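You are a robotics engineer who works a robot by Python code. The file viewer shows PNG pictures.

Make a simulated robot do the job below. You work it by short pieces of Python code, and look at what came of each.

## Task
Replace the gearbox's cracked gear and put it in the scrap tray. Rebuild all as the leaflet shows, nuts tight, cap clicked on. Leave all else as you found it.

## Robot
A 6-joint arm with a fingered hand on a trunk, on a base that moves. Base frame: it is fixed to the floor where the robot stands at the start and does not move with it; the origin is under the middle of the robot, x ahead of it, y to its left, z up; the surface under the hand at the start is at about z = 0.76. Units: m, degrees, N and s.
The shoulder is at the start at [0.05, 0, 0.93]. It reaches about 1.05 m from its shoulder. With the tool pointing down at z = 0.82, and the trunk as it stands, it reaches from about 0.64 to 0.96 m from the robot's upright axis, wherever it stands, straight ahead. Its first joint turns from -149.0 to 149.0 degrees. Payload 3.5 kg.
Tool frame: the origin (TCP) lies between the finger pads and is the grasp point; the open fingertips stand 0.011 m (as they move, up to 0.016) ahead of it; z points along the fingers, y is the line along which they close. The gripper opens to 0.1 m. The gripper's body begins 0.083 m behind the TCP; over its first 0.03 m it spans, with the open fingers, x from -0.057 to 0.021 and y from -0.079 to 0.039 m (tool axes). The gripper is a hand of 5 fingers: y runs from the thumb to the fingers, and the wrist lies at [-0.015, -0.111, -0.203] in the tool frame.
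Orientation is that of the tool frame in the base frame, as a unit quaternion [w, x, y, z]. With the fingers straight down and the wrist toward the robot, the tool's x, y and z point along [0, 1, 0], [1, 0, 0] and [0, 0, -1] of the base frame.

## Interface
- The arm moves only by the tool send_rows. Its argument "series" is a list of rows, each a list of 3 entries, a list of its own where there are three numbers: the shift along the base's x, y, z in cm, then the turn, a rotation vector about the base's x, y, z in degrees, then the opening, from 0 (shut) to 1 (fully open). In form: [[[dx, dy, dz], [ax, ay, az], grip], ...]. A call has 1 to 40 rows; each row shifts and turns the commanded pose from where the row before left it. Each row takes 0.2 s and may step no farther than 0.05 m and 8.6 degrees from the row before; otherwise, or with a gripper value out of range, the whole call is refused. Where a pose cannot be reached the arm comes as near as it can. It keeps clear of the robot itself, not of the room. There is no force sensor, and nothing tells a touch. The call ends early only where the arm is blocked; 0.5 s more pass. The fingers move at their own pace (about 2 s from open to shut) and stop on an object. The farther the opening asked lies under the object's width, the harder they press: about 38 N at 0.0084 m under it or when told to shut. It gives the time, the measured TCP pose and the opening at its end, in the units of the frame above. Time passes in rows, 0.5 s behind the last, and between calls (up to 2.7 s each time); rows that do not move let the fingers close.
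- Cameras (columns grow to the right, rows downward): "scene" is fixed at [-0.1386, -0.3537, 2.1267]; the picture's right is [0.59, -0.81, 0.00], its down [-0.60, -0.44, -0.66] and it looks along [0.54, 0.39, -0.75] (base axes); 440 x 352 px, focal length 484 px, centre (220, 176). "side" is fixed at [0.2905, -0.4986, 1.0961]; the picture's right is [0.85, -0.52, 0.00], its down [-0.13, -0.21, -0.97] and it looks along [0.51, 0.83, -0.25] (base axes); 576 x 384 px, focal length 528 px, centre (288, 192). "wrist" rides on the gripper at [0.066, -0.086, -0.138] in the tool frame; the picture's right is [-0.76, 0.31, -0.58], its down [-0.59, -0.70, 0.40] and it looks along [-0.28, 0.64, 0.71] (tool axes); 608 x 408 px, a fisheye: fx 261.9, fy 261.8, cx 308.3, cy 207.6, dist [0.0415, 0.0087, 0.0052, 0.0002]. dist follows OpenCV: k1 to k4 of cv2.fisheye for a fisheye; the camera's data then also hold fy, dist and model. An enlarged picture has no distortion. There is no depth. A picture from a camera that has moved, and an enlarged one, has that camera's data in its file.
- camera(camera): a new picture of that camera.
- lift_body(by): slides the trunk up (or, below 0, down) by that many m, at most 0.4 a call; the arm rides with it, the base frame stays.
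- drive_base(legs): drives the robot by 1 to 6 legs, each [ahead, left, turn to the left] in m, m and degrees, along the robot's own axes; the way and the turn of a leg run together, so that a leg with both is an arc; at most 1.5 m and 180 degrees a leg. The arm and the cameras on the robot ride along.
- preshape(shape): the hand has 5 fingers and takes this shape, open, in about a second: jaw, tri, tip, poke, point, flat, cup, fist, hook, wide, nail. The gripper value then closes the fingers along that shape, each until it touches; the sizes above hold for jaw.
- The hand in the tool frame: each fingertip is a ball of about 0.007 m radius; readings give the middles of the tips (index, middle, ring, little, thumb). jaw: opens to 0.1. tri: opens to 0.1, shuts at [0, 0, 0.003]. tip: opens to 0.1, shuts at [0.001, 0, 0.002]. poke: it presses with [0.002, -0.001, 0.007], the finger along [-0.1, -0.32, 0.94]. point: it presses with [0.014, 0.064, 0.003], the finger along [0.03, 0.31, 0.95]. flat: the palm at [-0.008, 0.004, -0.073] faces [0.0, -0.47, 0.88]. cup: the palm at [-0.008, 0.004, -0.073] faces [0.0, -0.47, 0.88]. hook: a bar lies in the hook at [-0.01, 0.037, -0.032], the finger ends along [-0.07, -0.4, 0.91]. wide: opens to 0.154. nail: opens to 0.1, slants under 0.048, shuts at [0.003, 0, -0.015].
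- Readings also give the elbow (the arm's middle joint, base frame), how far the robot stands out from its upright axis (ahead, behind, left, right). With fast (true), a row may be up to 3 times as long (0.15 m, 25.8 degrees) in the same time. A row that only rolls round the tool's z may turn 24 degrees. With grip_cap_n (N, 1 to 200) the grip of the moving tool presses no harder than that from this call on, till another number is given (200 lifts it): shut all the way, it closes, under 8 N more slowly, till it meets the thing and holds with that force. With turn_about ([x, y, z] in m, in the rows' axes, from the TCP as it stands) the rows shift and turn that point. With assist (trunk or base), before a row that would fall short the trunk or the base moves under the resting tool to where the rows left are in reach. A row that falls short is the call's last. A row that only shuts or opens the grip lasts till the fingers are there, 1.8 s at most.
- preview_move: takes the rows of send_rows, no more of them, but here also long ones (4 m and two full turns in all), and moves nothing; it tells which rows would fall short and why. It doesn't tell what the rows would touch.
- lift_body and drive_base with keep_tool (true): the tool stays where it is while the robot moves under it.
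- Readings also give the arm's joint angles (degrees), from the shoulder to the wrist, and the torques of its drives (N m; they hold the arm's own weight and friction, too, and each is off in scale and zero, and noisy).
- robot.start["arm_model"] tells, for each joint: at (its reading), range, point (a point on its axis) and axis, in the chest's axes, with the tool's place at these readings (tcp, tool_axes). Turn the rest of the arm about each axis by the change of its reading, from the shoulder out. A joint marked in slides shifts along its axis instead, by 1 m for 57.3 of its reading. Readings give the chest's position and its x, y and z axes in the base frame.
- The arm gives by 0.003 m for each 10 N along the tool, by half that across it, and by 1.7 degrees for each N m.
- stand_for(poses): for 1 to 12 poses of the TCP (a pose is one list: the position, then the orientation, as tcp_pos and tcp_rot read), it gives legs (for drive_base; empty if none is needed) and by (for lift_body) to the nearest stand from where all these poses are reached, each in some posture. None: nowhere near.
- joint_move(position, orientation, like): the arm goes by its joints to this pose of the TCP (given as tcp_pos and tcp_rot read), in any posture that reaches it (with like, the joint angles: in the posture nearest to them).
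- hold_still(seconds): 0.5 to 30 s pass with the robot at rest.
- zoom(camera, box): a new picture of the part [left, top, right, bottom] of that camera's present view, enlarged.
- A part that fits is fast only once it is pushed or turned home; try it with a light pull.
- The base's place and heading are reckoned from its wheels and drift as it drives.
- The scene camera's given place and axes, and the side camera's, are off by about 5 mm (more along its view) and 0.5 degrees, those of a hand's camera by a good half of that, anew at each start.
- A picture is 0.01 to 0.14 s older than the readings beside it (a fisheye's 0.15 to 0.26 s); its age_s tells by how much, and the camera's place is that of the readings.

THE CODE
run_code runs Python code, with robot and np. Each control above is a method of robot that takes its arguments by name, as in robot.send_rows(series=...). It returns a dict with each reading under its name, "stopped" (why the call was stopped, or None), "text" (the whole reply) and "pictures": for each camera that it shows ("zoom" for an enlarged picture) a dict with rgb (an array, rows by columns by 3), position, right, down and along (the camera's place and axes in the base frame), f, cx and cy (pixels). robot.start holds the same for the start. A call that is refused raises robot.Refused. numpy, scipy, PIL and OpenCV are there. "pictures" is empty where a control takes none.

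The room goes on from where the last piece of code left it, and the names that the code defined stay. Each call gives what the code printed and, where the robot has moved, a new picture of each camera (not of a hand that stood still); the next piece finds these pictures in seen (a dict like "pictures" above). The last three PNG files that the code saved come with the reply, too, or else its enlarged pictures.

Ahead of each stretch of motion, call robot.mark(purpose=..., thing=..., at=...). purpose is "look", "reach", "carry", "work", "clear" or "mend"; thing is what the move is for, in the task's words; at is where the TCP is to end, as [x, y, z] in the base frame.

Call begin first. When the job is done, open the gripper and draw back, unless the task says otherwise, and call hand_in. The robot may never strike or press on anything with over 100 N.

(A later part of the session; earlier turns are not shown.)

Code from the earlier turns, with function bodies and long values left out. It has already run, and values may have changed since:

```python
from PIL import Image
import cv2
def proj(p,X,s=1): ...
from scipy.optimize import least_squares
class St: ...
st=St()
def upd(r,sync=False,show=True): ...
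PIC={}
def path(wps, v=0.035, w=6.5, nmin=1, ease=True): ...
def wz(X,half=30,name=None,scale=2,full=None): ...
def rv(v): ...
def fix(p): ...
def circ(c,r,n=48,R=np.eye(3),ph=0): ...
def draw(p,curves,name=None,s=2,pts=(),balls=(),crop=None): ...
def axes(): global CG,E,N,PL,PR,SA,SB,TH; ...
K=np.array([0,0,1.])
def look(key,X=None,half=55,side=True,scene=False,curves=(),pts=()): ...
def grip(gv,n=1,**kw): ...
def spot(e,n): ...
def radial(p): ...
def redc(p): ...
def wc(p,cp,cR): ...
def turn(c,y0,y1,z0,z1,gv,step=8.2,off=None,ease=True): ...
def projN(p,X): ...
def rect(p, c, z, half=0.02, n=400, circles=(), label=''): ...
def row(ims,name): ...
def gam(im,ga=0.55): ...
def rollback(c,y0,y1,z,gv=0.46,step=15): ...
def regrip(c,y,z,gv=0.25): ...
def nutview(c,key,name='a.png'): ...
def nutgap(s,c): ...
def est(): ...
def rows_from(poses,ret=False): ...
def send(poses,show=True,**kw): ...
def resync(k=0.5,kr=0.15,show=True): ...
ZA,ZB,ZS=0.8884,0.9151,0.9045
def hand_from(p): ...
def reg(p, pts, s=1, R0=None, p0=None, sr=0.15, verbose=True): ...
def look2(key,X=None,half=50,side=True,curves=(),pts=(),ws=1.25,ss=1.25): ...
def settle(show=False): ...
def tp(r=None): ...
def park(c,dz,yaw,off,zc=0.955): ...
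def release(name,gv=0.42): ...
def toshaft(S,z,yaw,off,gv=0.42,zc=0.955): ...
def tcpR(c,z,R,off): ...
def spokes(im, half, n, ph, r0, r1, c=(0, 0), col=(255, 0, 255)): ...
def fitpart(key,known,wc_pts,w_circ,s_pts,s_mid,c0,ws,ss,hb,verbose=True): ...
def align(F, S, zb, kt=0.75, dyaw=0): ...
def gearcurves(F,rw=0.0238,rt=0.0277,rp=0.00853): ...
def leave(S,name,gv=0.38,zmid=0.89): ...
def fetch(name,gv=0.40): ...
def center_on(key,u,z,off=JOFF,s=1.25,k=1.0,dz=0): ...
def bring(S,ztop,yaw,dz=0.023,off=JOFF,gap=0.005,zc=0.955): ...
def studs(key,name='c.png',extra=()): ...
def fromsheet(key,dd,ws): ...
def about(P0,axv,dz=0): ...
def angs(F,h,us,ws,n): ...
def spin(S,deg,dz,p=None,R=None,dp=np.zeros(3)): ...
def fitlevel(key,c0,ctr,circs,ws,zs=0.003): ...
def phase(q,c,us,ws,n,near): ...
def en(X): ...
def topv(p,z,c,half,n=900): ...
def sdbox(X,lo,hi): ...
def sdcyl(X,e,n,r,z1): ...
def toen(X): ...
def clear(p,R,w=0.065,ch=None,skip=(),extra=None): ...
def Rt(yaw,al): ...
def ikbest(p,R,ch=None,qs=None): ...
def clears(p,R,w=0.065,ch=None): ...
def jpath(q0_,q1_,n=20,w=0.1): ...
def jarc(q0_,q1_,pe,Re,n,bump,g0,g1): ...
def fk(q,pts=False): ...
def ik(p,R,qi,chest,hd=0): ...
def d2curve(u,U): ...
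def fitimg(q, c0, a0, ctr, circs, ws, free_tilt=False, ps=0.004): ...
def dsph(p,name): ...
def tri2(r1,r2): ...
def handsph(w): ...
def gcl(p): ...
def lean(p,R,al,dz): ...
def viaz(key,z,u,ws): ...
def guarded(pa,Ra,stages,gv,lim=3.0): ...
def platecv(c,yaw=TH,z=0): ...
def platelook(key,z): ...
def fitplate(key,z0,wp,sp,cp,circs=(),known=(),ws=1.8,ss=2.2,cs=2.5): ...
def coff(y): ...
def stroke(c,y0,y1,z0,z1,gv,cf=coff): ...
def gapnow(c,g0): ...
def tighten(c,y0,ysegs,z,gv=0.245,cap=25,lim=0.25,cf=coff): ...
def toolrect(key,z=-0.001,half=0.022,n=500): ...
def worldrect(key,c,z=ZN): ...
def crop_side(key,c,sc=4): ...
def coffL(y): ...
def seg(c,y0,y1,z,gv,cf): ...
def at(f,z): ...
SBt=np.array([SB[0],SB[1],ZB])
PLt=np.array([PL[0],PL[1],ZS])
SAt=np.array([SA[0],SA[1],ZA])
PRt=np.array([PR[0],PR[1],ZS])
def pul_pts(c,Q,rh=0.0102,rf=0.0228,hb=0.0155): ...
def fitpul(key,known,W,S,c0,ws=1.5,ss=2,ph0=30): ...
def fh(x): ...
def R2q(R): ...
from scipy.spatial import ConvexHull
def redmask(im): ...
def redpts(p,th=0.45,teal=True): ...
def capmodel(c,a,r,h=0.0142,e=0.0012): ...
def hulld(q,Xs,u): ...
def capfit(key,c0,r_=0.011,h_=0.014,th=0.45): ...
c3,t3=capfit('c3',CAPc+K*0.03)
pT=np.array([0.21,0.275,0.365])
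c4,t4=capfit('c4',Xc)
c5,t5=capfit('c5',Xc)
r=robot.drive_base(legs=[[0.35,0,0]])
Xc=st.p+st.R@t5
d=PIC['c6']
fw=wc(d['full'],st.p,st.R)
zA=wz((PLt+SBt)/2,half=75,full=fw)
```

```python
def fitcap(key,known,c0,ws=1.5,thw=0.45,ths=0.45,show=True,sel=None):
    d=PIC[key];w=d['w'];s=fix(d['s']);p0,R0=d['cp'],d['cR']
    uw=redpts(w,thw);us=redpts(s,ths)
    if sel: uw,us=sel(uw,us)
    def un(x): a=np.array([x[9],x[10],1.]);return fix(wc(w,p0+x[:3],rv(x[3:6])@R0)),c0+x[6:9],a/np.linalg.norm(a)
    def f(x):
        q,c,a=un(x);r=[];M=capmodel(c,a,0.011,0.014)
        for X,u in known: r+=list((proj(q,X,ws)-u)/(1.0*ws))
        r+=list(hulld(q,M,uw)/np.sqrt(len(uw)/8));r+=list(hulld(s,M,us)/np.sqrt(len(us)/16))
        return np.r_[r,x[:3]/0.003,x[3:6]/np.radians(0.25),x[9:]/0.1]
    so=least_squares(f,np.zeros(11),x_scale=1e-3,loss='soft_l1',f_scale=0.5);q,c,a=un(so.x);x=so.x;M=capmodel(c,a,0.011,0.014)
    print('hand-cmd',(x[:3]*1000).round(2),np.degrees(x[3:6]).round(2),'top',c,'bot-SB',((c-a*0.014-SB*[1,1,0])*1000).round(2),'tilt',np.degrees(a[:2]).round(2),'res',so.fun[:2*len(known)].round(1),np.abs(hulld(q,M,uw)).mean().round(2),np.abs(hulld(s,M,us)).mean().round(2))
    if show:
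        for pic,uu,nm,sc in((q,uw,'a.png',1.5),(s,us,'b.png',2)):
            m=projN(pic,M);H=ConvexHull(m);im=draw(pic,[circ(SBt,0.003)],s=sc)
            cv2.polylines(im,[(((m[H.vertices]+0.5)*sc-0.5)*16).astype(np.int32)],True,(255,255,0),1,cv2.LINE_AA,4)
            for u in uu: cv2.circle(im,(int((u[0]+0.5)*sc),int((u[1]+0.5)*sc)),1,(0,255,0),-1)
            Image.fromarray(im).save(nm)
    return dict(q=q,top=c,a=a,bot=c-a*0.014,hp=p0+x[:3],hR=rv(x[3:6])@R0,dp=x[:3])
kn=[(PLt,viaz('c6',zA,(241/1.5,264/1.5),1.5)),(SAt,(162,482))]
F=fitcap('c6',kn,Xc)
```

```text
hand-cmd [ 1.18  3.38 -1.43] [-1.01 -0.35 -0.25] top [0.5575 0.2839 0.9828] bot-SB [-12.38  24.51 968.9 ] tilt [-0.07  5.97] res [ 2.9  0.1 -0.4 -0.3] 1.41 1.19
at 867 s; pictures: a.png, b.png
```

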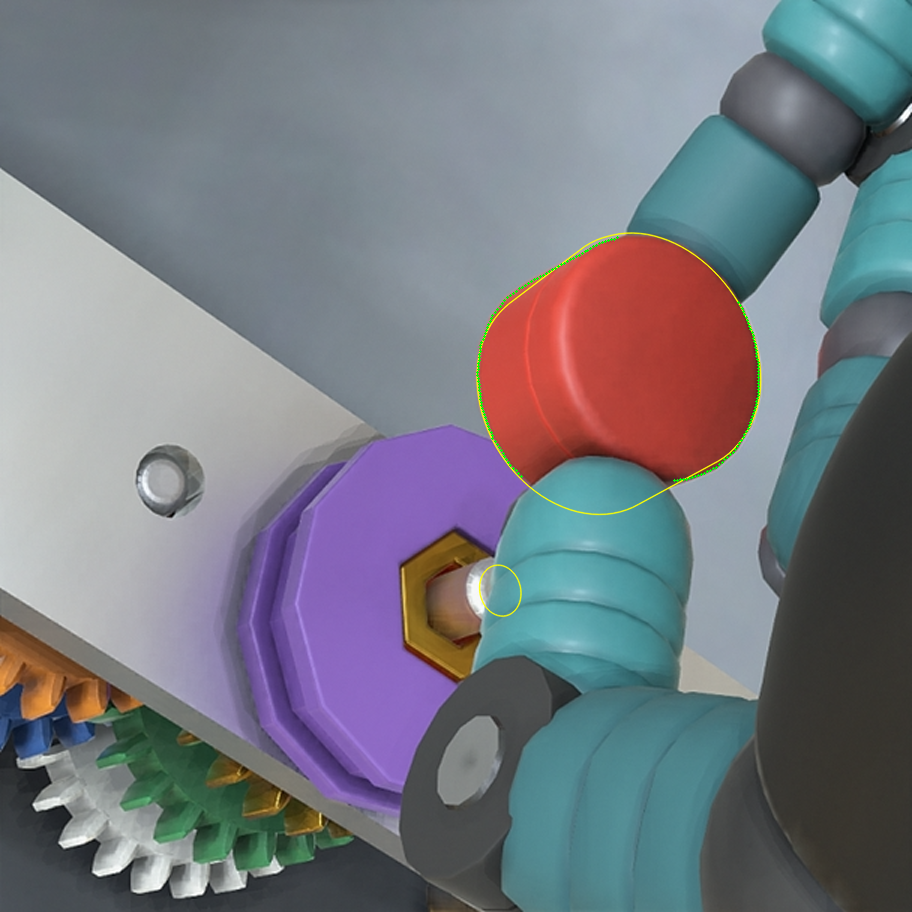

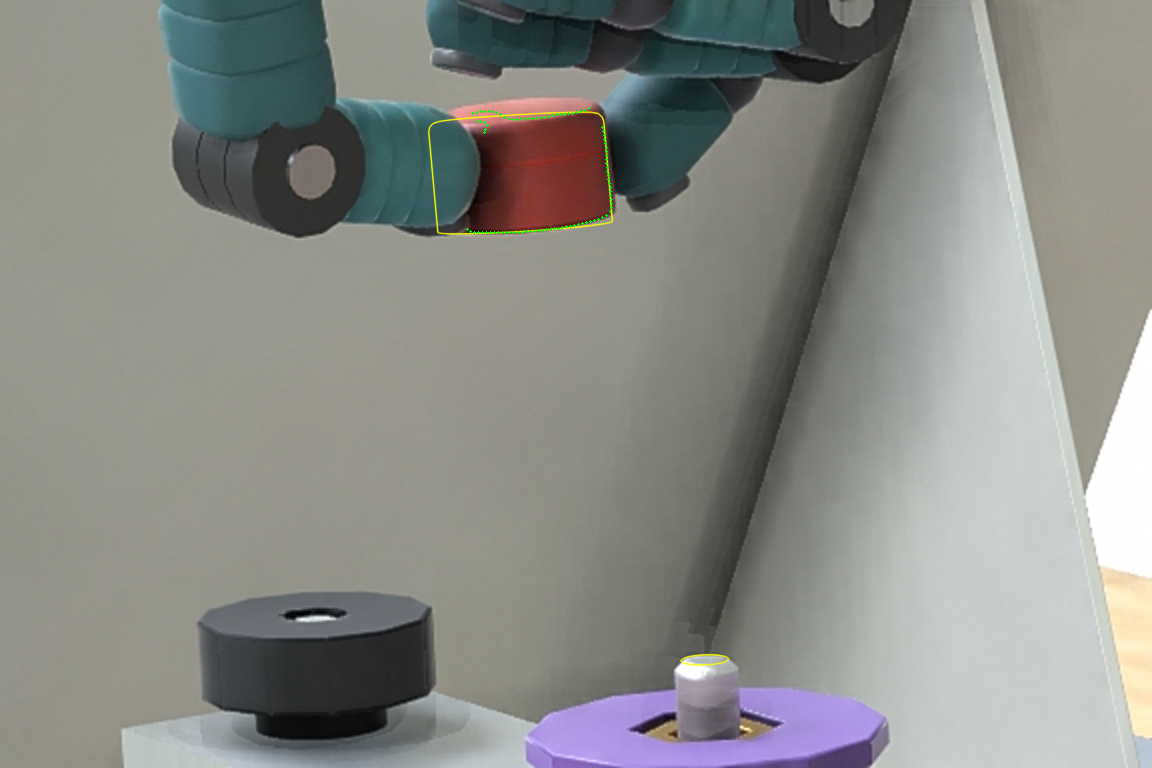

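```python
F=fitcap('c6',kn,Xc,ths=0.22,thw=0.38)
```

```text
hand-cmd [0.54 1.96 0.  ] [ 0.02 -0.17 -0.02] top [0.5568 0.2815 0.984 ] bot-SB [-12.28  23.48 970.07] tilt [-3.11  0.52] res [ 2.   0.6 -1.2 -1.9] 0.33 0.17
at 867 s; pictures: a.png, b.png
```

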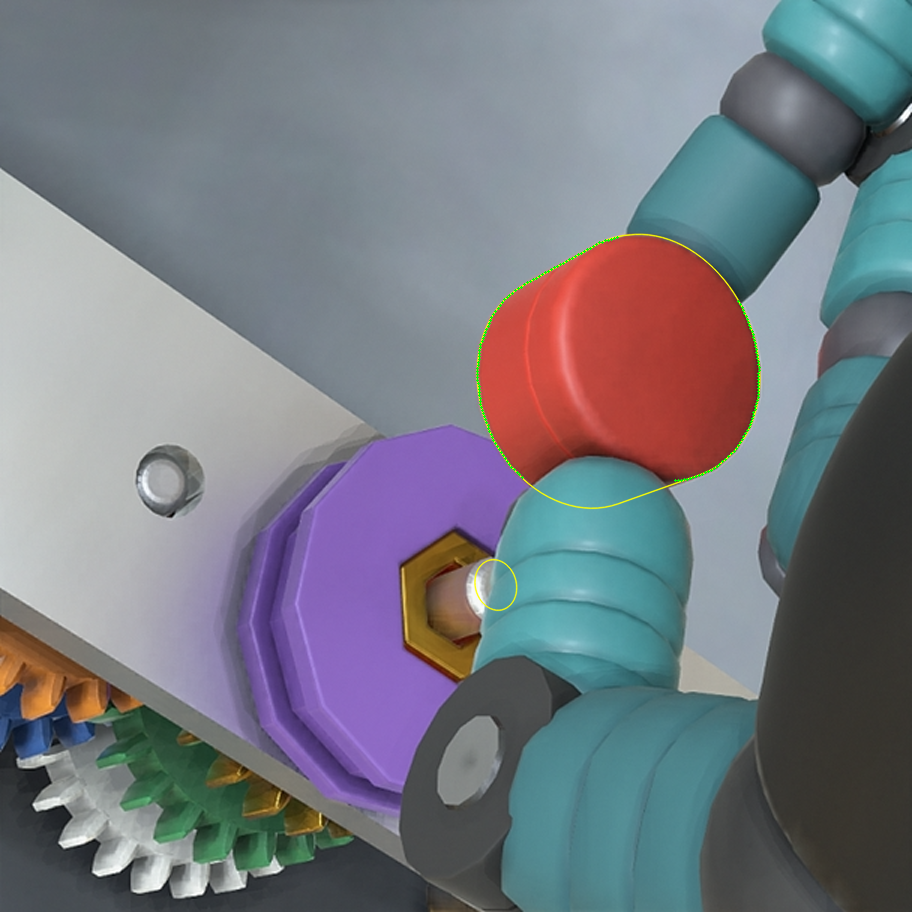

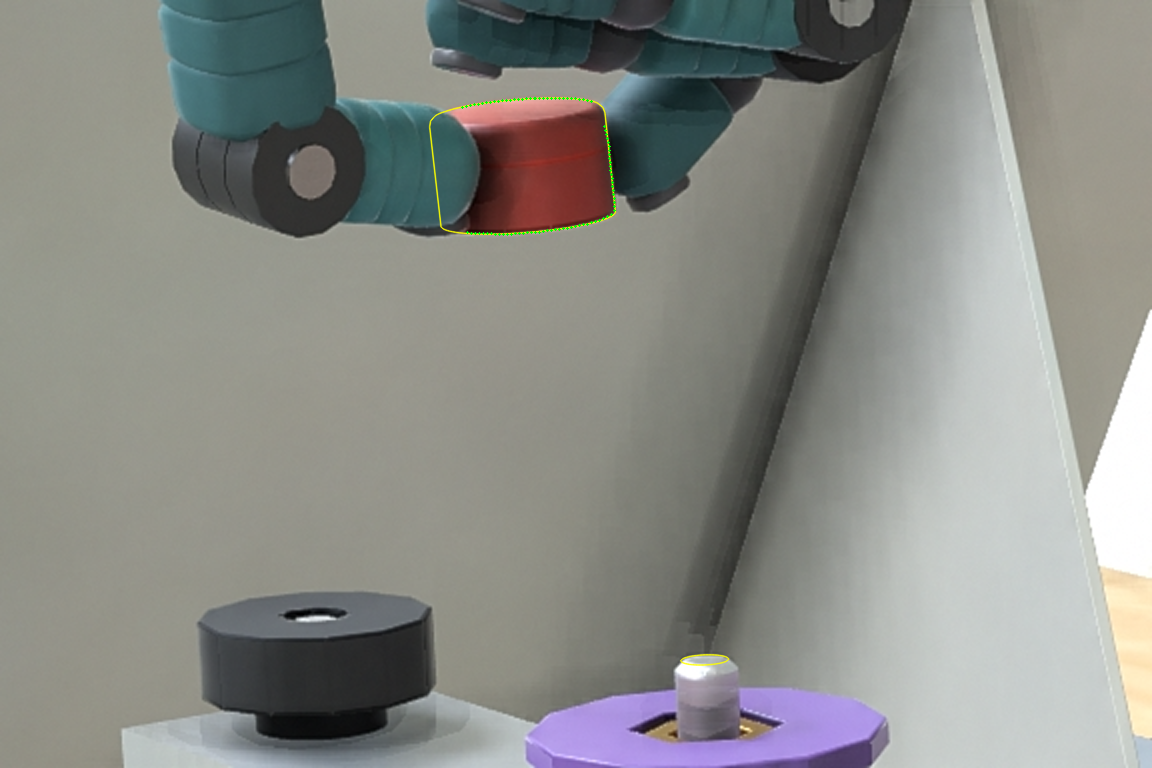

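```python
pa,Ra=align(F,SB,ZB+0.003,kt=0.9);print(pa)
robot.mark(purpose='carry',thing='red cap',at=[float(pa[0]),float(pa[1]),float(pa[2]-0.010)])
send(path([(pa+K*0.012,Ra,st.g),(pa,Ra,st.g)],v=0.015,w=3),show=False);settle();settle(True);print(tp())
Xc=np.array([SB[0],SB[1],ZB+0.017])
look2('c7',Xc-K*0.02,half=60,curves=[circ(Xc,0.011),circ(Xc-K*0.014,0.011),circ(SBt,0.003)],pts=[SAt,PLt,PRt],ws=1.5,ss=2)
d=PIC['c7'];fw=wc(d['full'],st.p,st.R)
zA=wz((PLt+SAt)/2,half=60,full=fw);draw(wc(zA,st.p,st.R),[circ(PLt,0.003),circ(SAt,0.003),circ(SBt,0.003)],'c.png',pts=[PLt,SAt,SBt],s=1.5);None
```

```text
[0.5697 0.2522 0.9121]
t 870.3 stopped None tcp [0.5713 0.251  0.911 ] yaw 13.2 z [-0.0459  0.0032 -0.9989] w 0.017 | err mm [ 1.6 -1.2 -1.1] rot [-0.22 -0.08 -0.07] 
   tq [1.13, 13.38, 0.98, -2.87, 0.15, 0.92, 0.0] q [-9.7, 87.0, 0.0, 3.5, 3.3, -52.7, -4.4]
w 17.0 idx [  2.9  16.  -13.9] mid [ -8.  -13.6 -33.5] th [  2.  -17.4 -15.3]
at 870 s; pictures: scene, wrist, side, a.png, b.png, c.png
```

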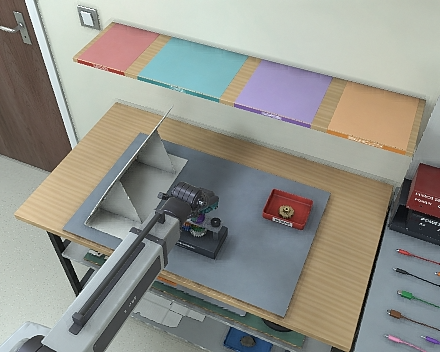

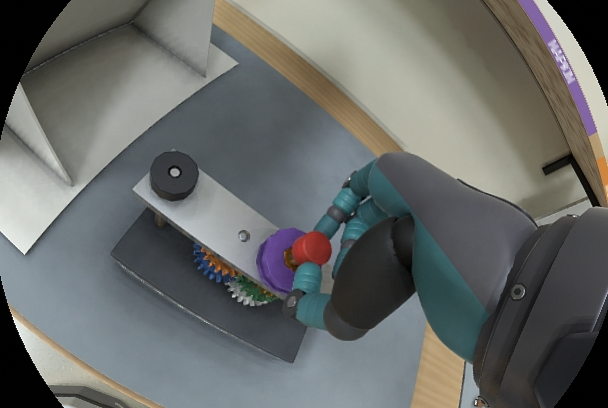

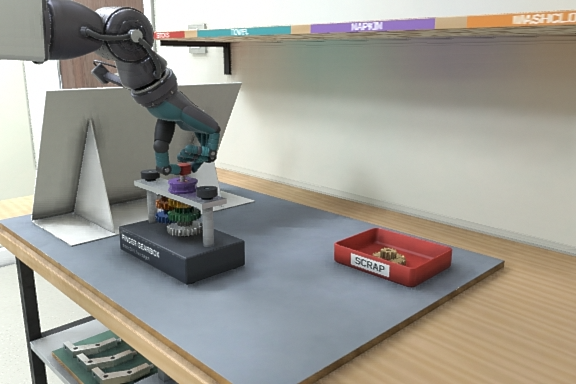

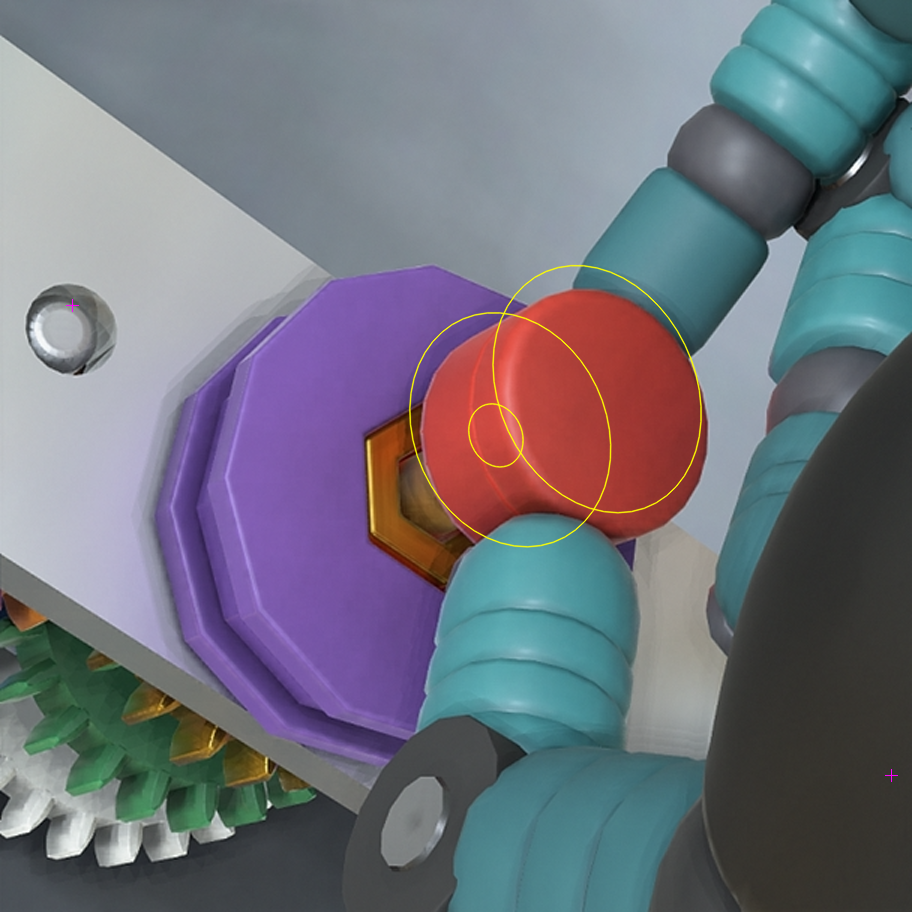

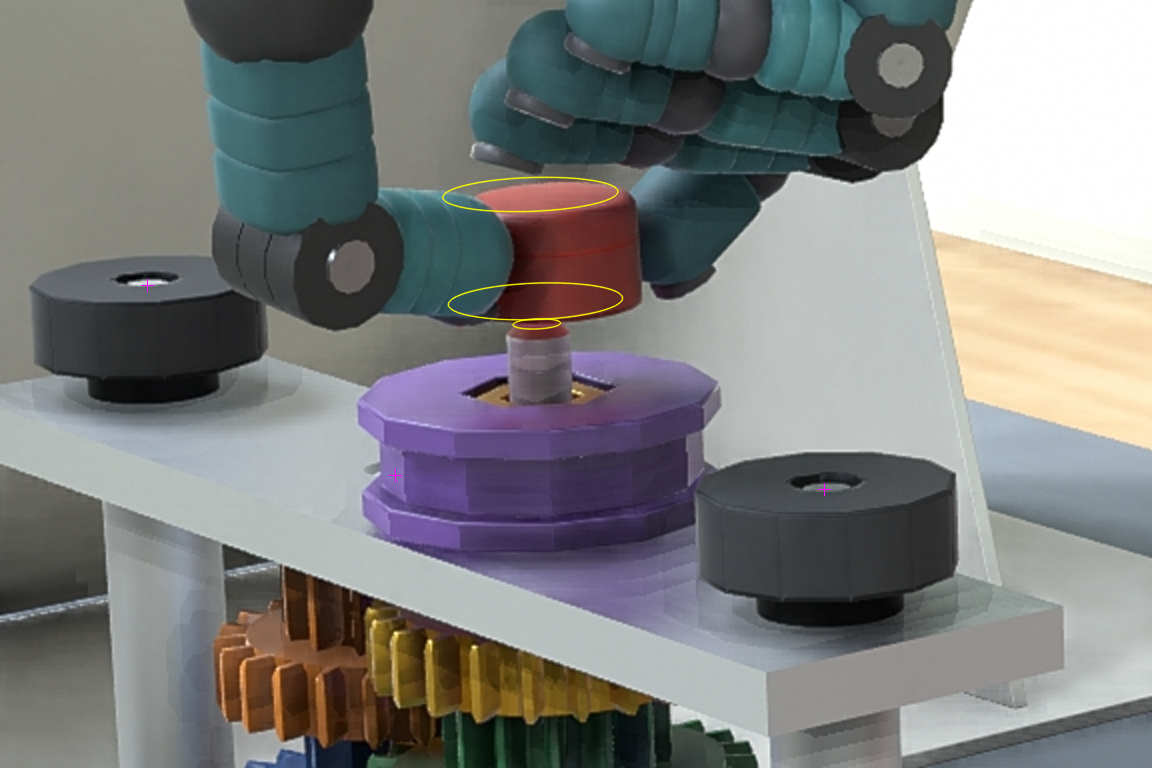

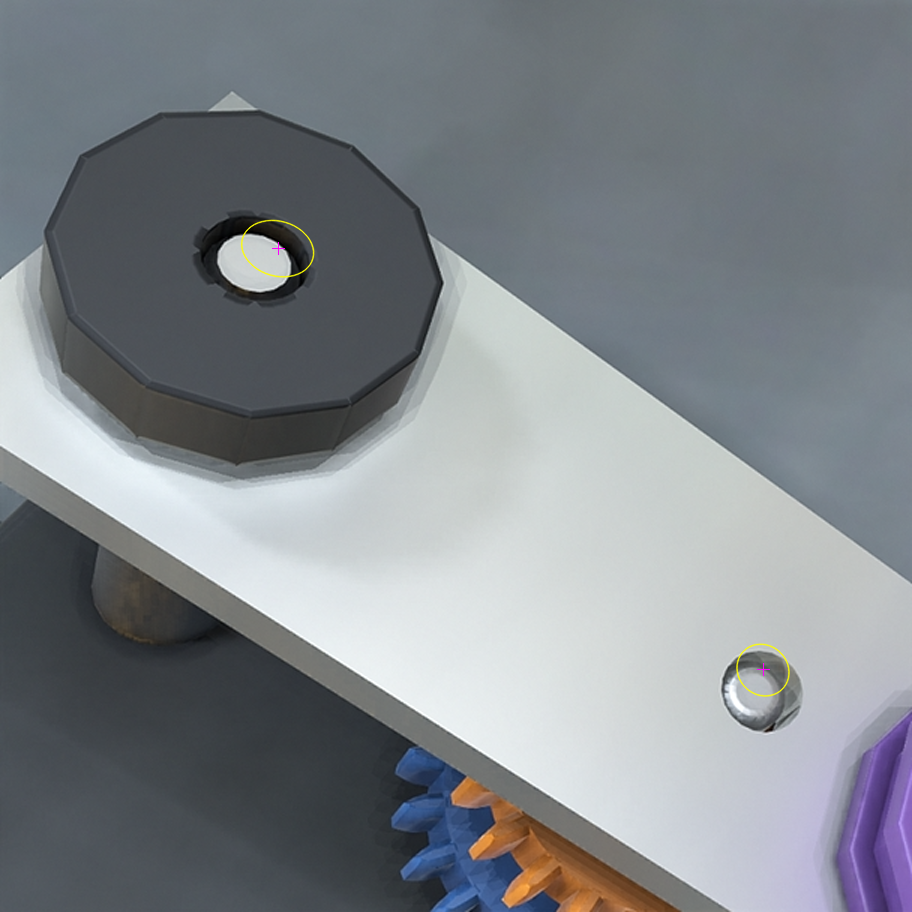

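```python
def redmask(im):
    im=im.astype(float);m=(im[...,0]-0.5*(im[...,1]+im[...,2]))/(im.sum(-1)/3+15)
    y=(im[...,1]-im[...,2])/(im.sum(-1)/3+15);b=(im[...,2]-im[...,1])/(im.sum(-1)/3+15)
    return m-3*np.clip(y-0.12,0,None)-1.0*np.clip(b-0.1,0,None)
kn=[(PLt,viaz('c7',zA,(254/1.5,263/1.5),1.5)),(SAt,(61,329))]
def sel(uw,us): return uw[~((uw[:,0]<480/1.5)&(uw[:,1]>400/1.5))],us[~((us[:,1]>310/2)&(us[:,0]<585/2))]
F=fitcap('c7',kn,Xc,ths=0.22,thw=0.38,sel=sel)
```

```text
hand-cmd [ 3.08  0.65 -0.95] [-0.01 -0.08 -0.05] top [0.5718 0.2568 0.9317] bot-SB [  2.09  -1.14 917.74] tilt [-0.83  0.35] res [ 0.7  0.8 -1.2 -1.2] 0.48 0.25
at 870 s; pictures: a.png, b.png
```

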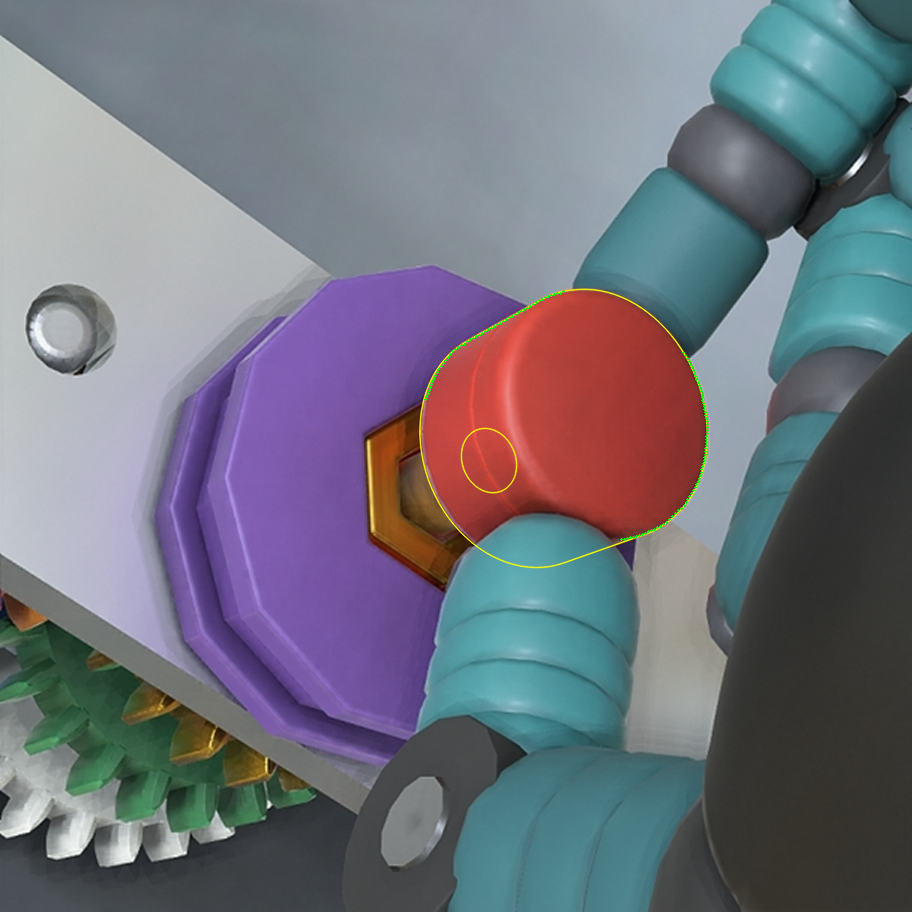

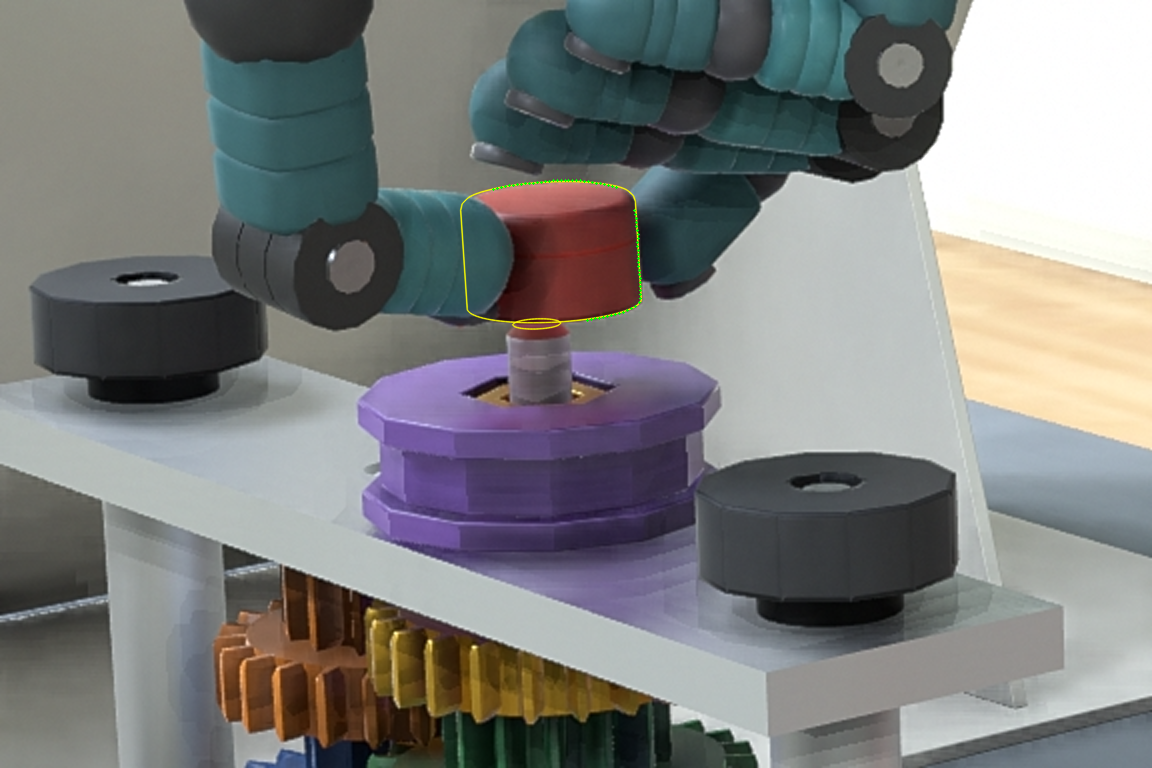

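```python
pa,Ra=align(F,SB,ZB+0.0012,kt=0.7);print(pa-st.p)
mid=pa.copy();mid[2]=st.p[2]
send([(mid,Ra,st.g),(pa,Ra,st.g)],show=False);settle();settle(True);print(tp())
Xc=np.array([SB[0],SB[1],ZB+0.0152])
look2('c8',Xc-K*0.018,half=60,curves=[circ(Xc,0.011),circ(Xc-K*0.014,0.011),circ(SBt,0.003)],pts=[SAt,PLt,PRt],ws=1.5,ss=2)
d=PIC['c8'];fw=wc(d['full'],st.p,st.R)
zA=wz((PLt+SAt)/2,half=60,full=fw);draw(wc(zA,st.p,st.R),[circ(PLt,0.003),circ(SAt,0.003),circ(SBt,0.003)],'c.png',pts=[PLt,SAt,SBt],s=1.5);None
```

```text
[-0.0022  0.0012 -0.0015]
t 872.0 stopped None tcp [0.5689 0.2523 0.912 ] yaw 13.2 z [-0.0606  0.0072 -0.9981] w 0.017 | err mm [ 1.4 -1.1  1.4] rot [-0.23  0.19 -0.07] 
   tq [0.64, 13.42, 1.28, -2.99, 0.13, 0.92, 0.0] q [-9.7, 87.0, 0.0, 3.5, 3.7, -53.5, -4.3]
w 17.0 idx [  2.9  16.  -13.9] mid [ -8.  -13.6 -33.5] th [  2.  -17.4 -15.3]
at 872 s; pictures: scene, wrist, side, a.png, b.png, c.png
```

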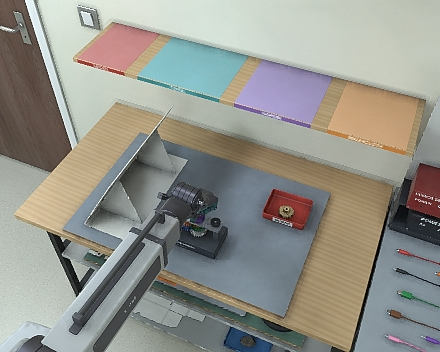

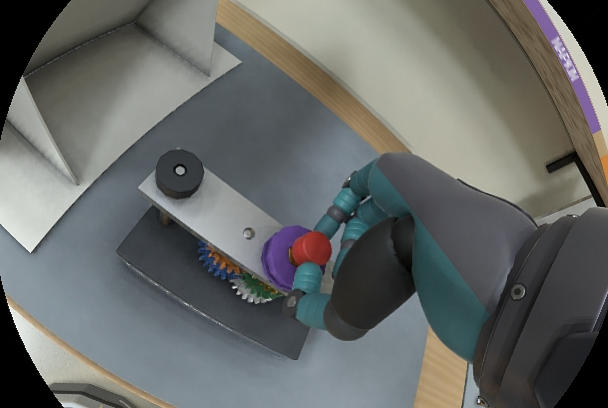

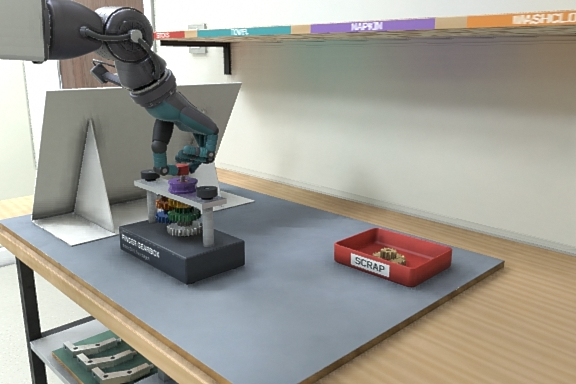

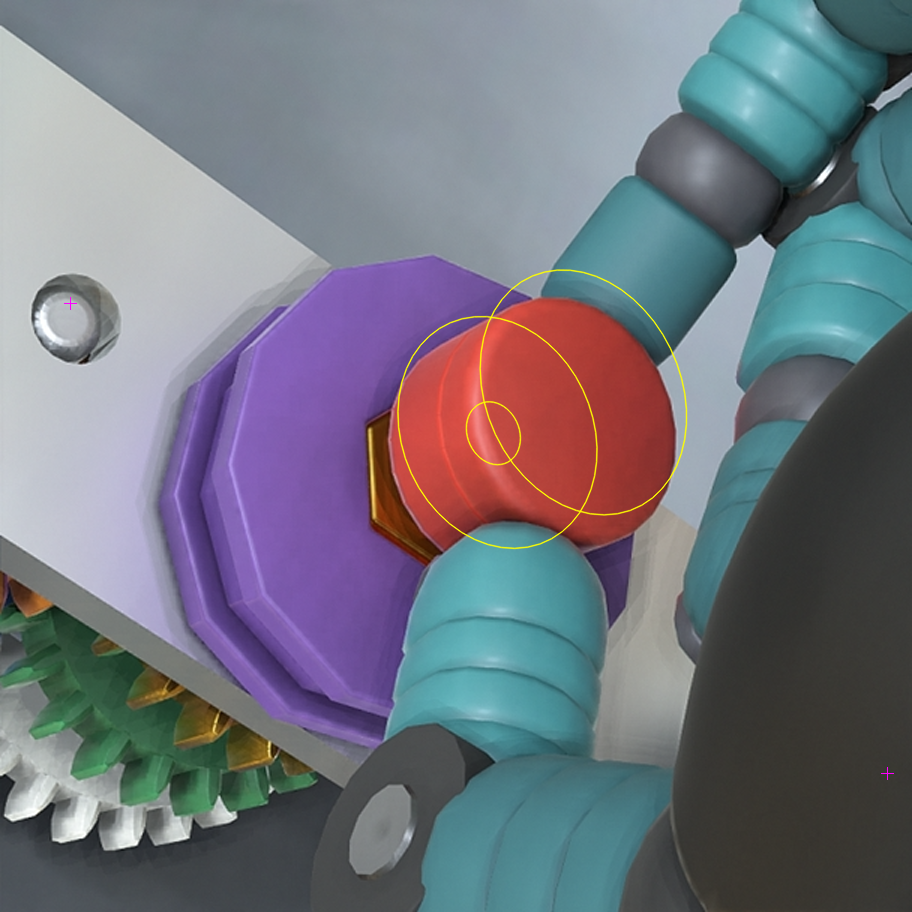

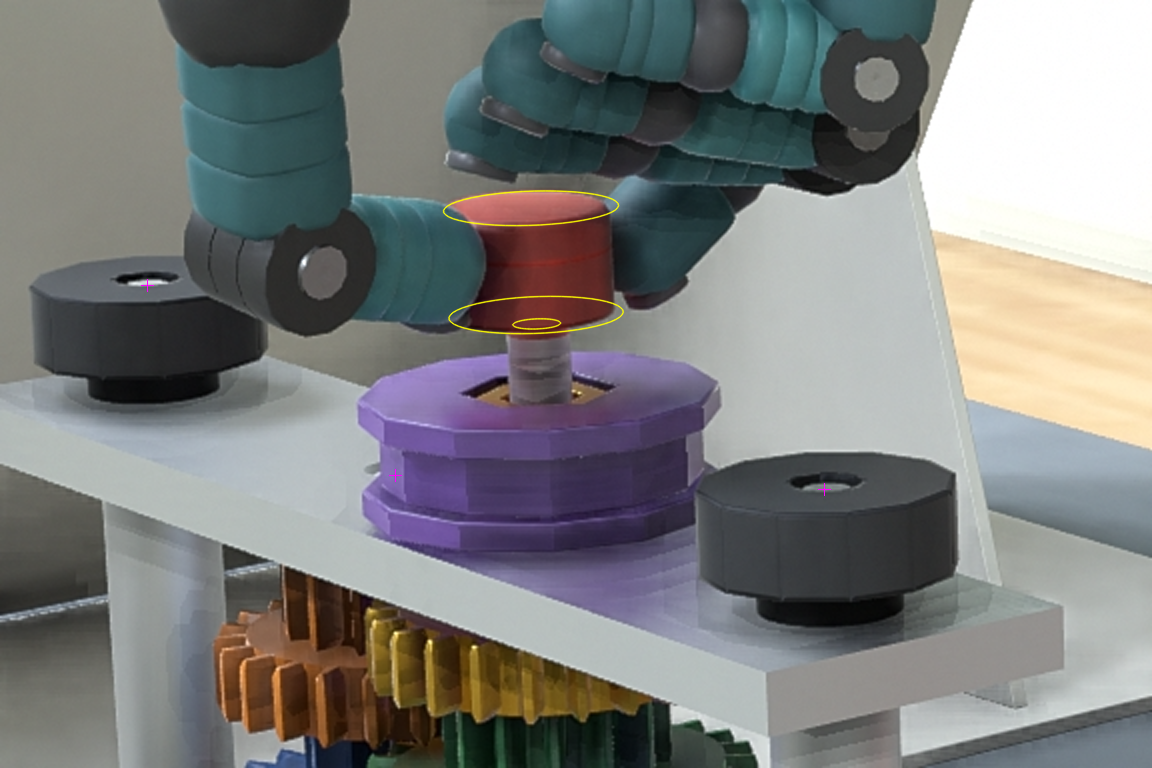

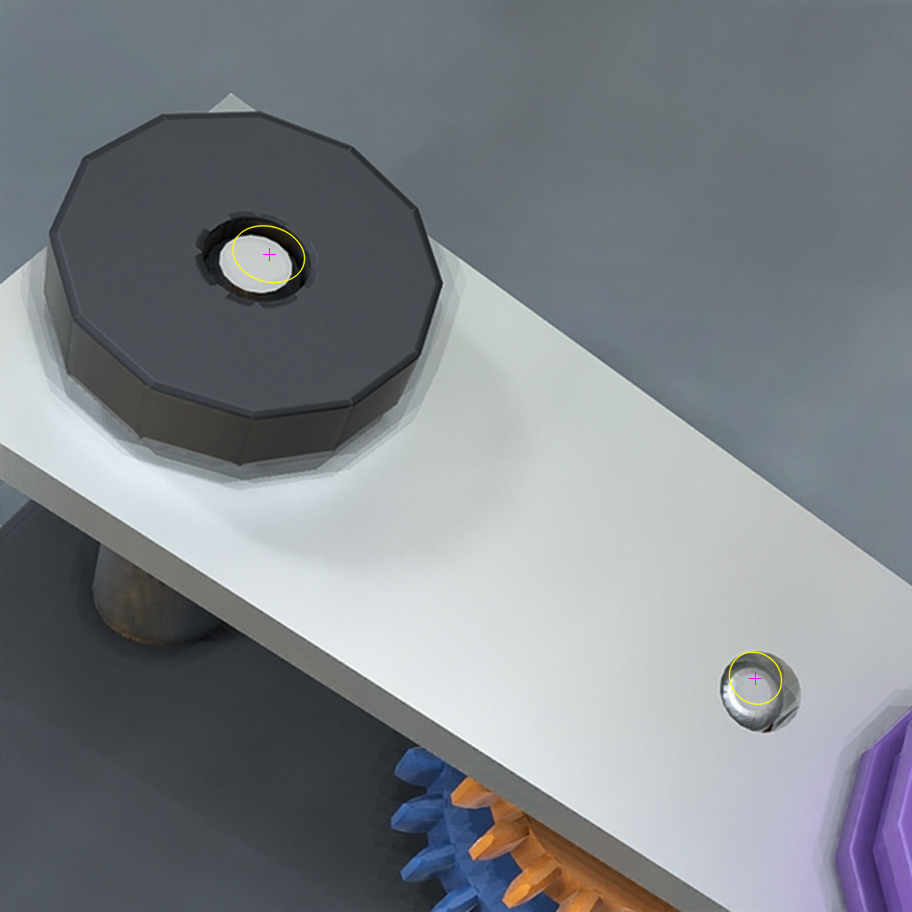

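```python
kn=[(PLt,viaz('c8',zA,(255/1.5,264/1.5),1.5)),(SAt,(66,319))]
def sel(uw,us): return uw[~((uw[:,0]<450/1.5)&(uw[:,1]>405/1.5))],us[~((us[:,1]>320/2)&(us[:,0]<580/2)&(us[:,0]>500/2))]
F=fitcap('c8',kn,Xc,ths=0.22,thw=0.38,sel=sel)
s=fix(PIC['c8']['s']);print(proj(s,SBt-K*0.005,2))
```

```text
hand-cmd [ 1.75  0.47 -0.25] [-0.01 -0.06 -0.04] top [0.5686 0.2578 0.9308] bot-SB [ -1.26  -0.14 916.78] tilt [-0.27  0.12] res [ 0.7  0.8 -2.1 -0.9] 0.48 0.28
[538.0572 361.2942]
at 872 s; pictures: a.png, b.png
```

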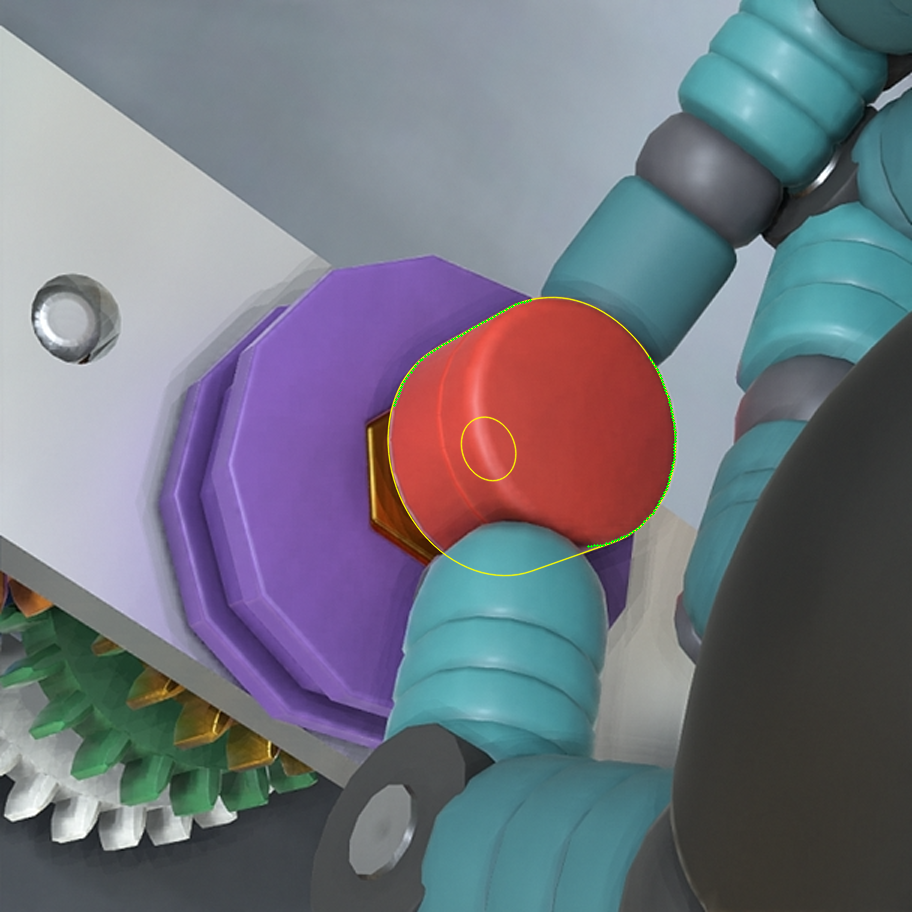

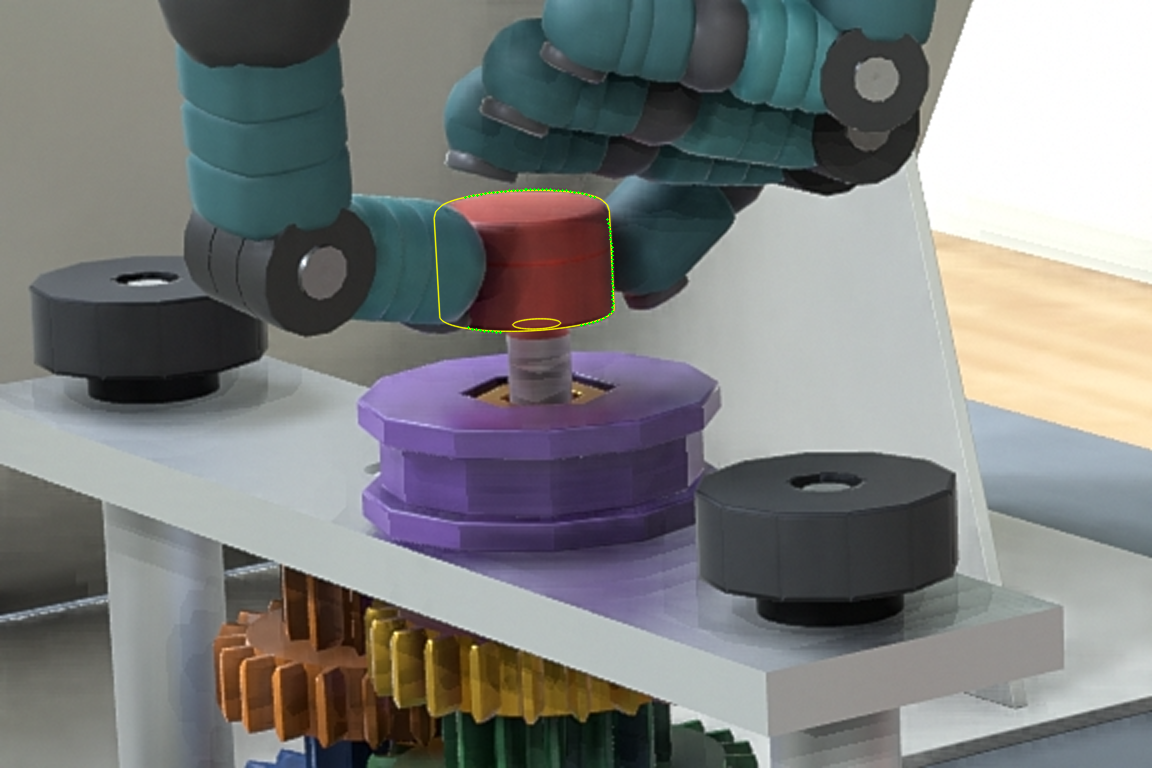

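```python
pa=st.p+np.array([0.0012,0.0,-0.0012])
send([(pa,st.R,st.g)],show=False);settle();settle(True);print(tp())
Xc=np.array([SB[0],SB[1],ZB+0.0145])
look2('c9',Xc-K*0.0173,half=60,curves=[circ(Xc,0.011),circ(Xc-K*0.014,0.011),circ(SBt,0.003)],pts=[SAt,PLt,PRt],ws=1.5,ss=2)
# shaft A's top in the wrist picture by matching with the last one
def track(k0,k1,u0,ws=1.5,hw=32,cam='w'):
    a=cv2.resize(PIC[k0][cam]['rgb'],None,fx=ws,fy=ws,interpolation=cv2.INTER_CUBIC);b=cv2.resize(PIC[k1][cam]['rgb'],None,fx=ws,fy=ws,interpolation=cv2.INTER_CUBIC)
    x,y=int(u0[0]),int(u0[1]);T=a[y-hw:y+hw,x-hw:x+hw];m=cv2.matchTemplate(b,T,cv2.TM_CCOEFF_NORMED);_,v,_,l=cv2.minMaxLoc(m);print('track',l[0]+hw,l[1]+hw,round(v,2));return (l[0]+hw,l[1]+hw)
uA=track('c8','c9',(66,319))
F=fitcap('c9',[(SAt,uA)],Xc,ths=0.22,thw=0.38,sel=sel)
```

```text
t 873.4 stopped None tcp [0.5703 0.2525 0.9099] yaw 13.2 z [-0.0606  0.0072 -0.9981] w 0.017 | err mm [ 1.6 -0.9  0.5] rot [-0.23  0.19 -0.07] 
   tq [1.03, 13.4, 1.37, -2.86, 0.16, 0.89, 0.0] q [-9.7, 86.9, 0.0, 3.5, 3.7, -53.4, -4.4]
w 17.0 idx [  2.9  16.  -13.9] mid [ -8.  -13.6 -33.5] th [  2.  -17.4 -15.3]
track 59 324 0.99
hand-cmd [1.41 0.63 0.61] [ 0.05 -0.06 -0.07] top [0.57   0.2577 0.9298] bot-SB [  0.11  -0.2  915.76] tilt [-0.01 -0.06] res [ 0.3 -0.2] 0.29 0.29
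at 873 s; pictures: scene, wrist, side, a.png, b.png
```

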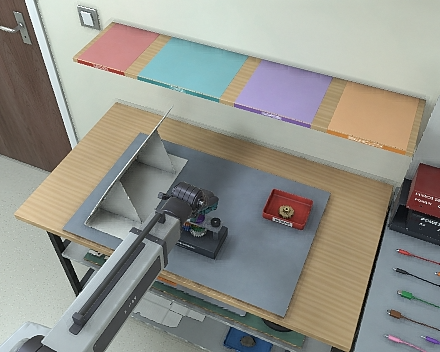

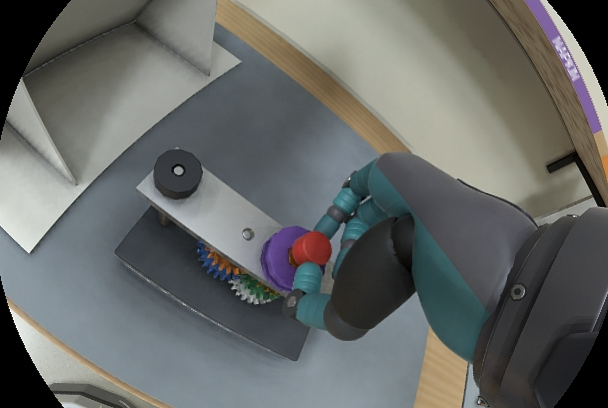

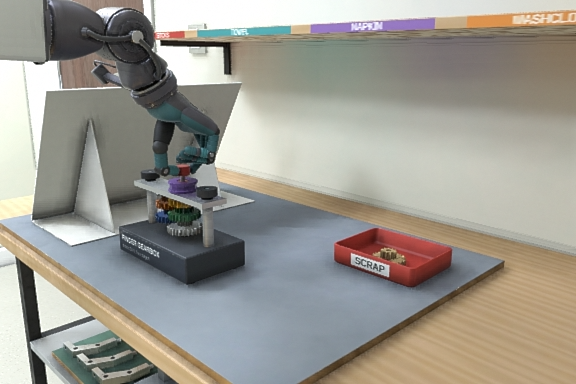

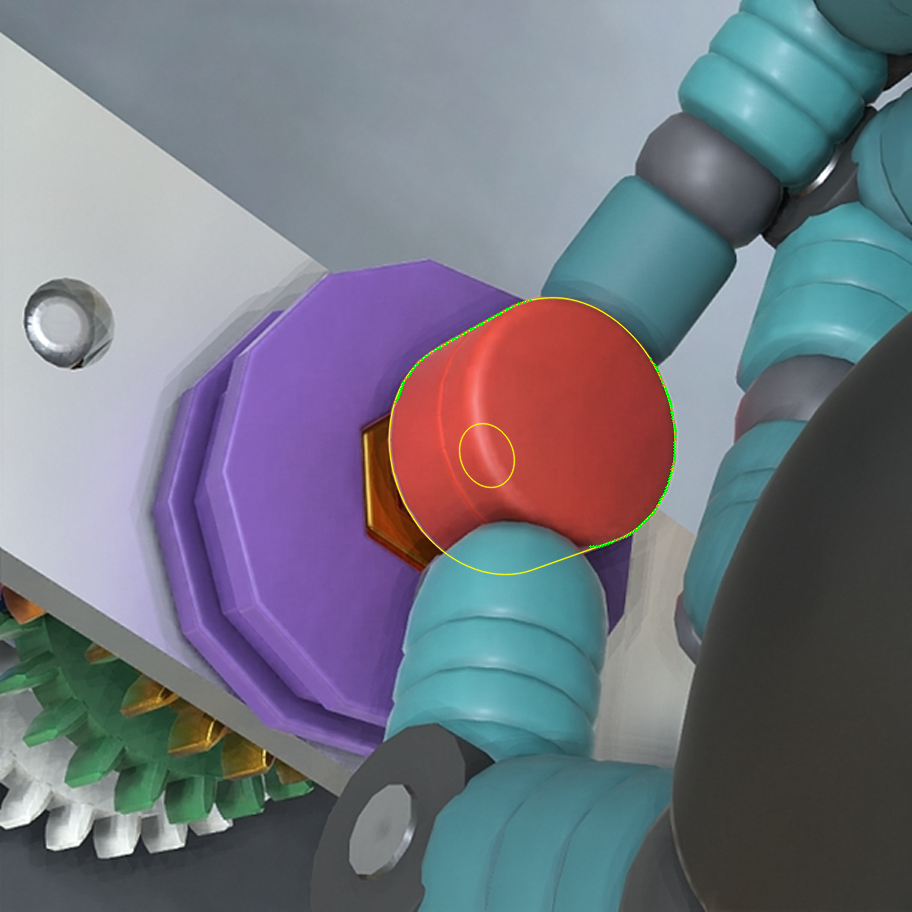

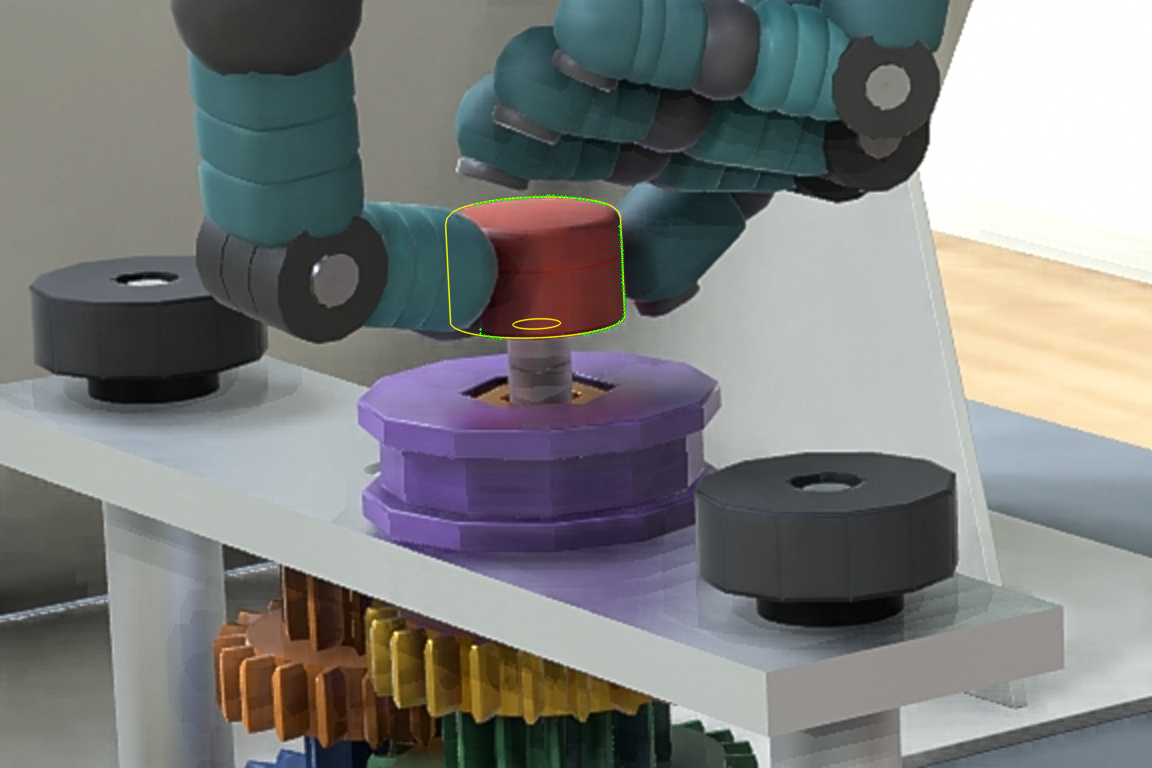

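```python
robot.mark(purpose='work',thing='red cap',at=[float(st.p[0]),float(st.p[1]),float(st.p[2]-0.0085)])
pa=st.p.copy();Ra=st.R.copy()
ok=guarded(pa,Ra,[[0.0015,0.003,0.0045]],st.g);settle(True);print(tp())
cS=np.array([SB[0],SB[1],0.9217])
look2('c10',SBt-K*0.0028,half=60,curves=[circ(cS,0.011),circ(cS-K*0.0142,0.011)],pts=[SAt],ws=1.5,ss=2)
uA=track('c9','c10',uA)
def sel(uw,us): return uw[~((uw[:,0]<450/1.5)&(uw[:,1]>405/1.5))],us[us[:,1]<335/2]
F=fitcap('c10',[(SAt,uA)],Xc-K*0.004,ths=0.25,thw=0.38,sel=sel)
```

```text
down 4.5 ez -0.0 tq [0.92, 13.08, 1.34, -2.96, 0.16, 1.0, 0.04]
t 874.9 stopped None tcp [0.5698 0.2527 0.905 ] yaw 13.2 z [-0.0606  0.0072 -0.9981] w 0.017 | err mm [ 1.1 -0.7  0.1] rot [-0.23  0.19 -0.07] 
   tq [0.84, 13.4, 1.06, -2.83, 0.15, 0.92, 0.0] q [-9.7, 86.4, 0.0, 3.5, 3.8, -52.9, -4.4]
w 17.0 idx [  2.9  16.  -13.9] mid [ -8.  -13.6 -33.5] th [  2.  -17.4 -15.3]
track 47 317 0.98
hand-cmd [ 1.57  0.67 -0.42] [ 0.03 -0.04 -0.08] top [0.5698 0.2579 0.9246] bot-SB [ -0.03  -0.29 910.6 ] tilt [-0.24  1.02] res [ 0.3 -0.2] 0.3 0.18
at 875 s; pictures: scene, wrist, side, a.png, b.png
```

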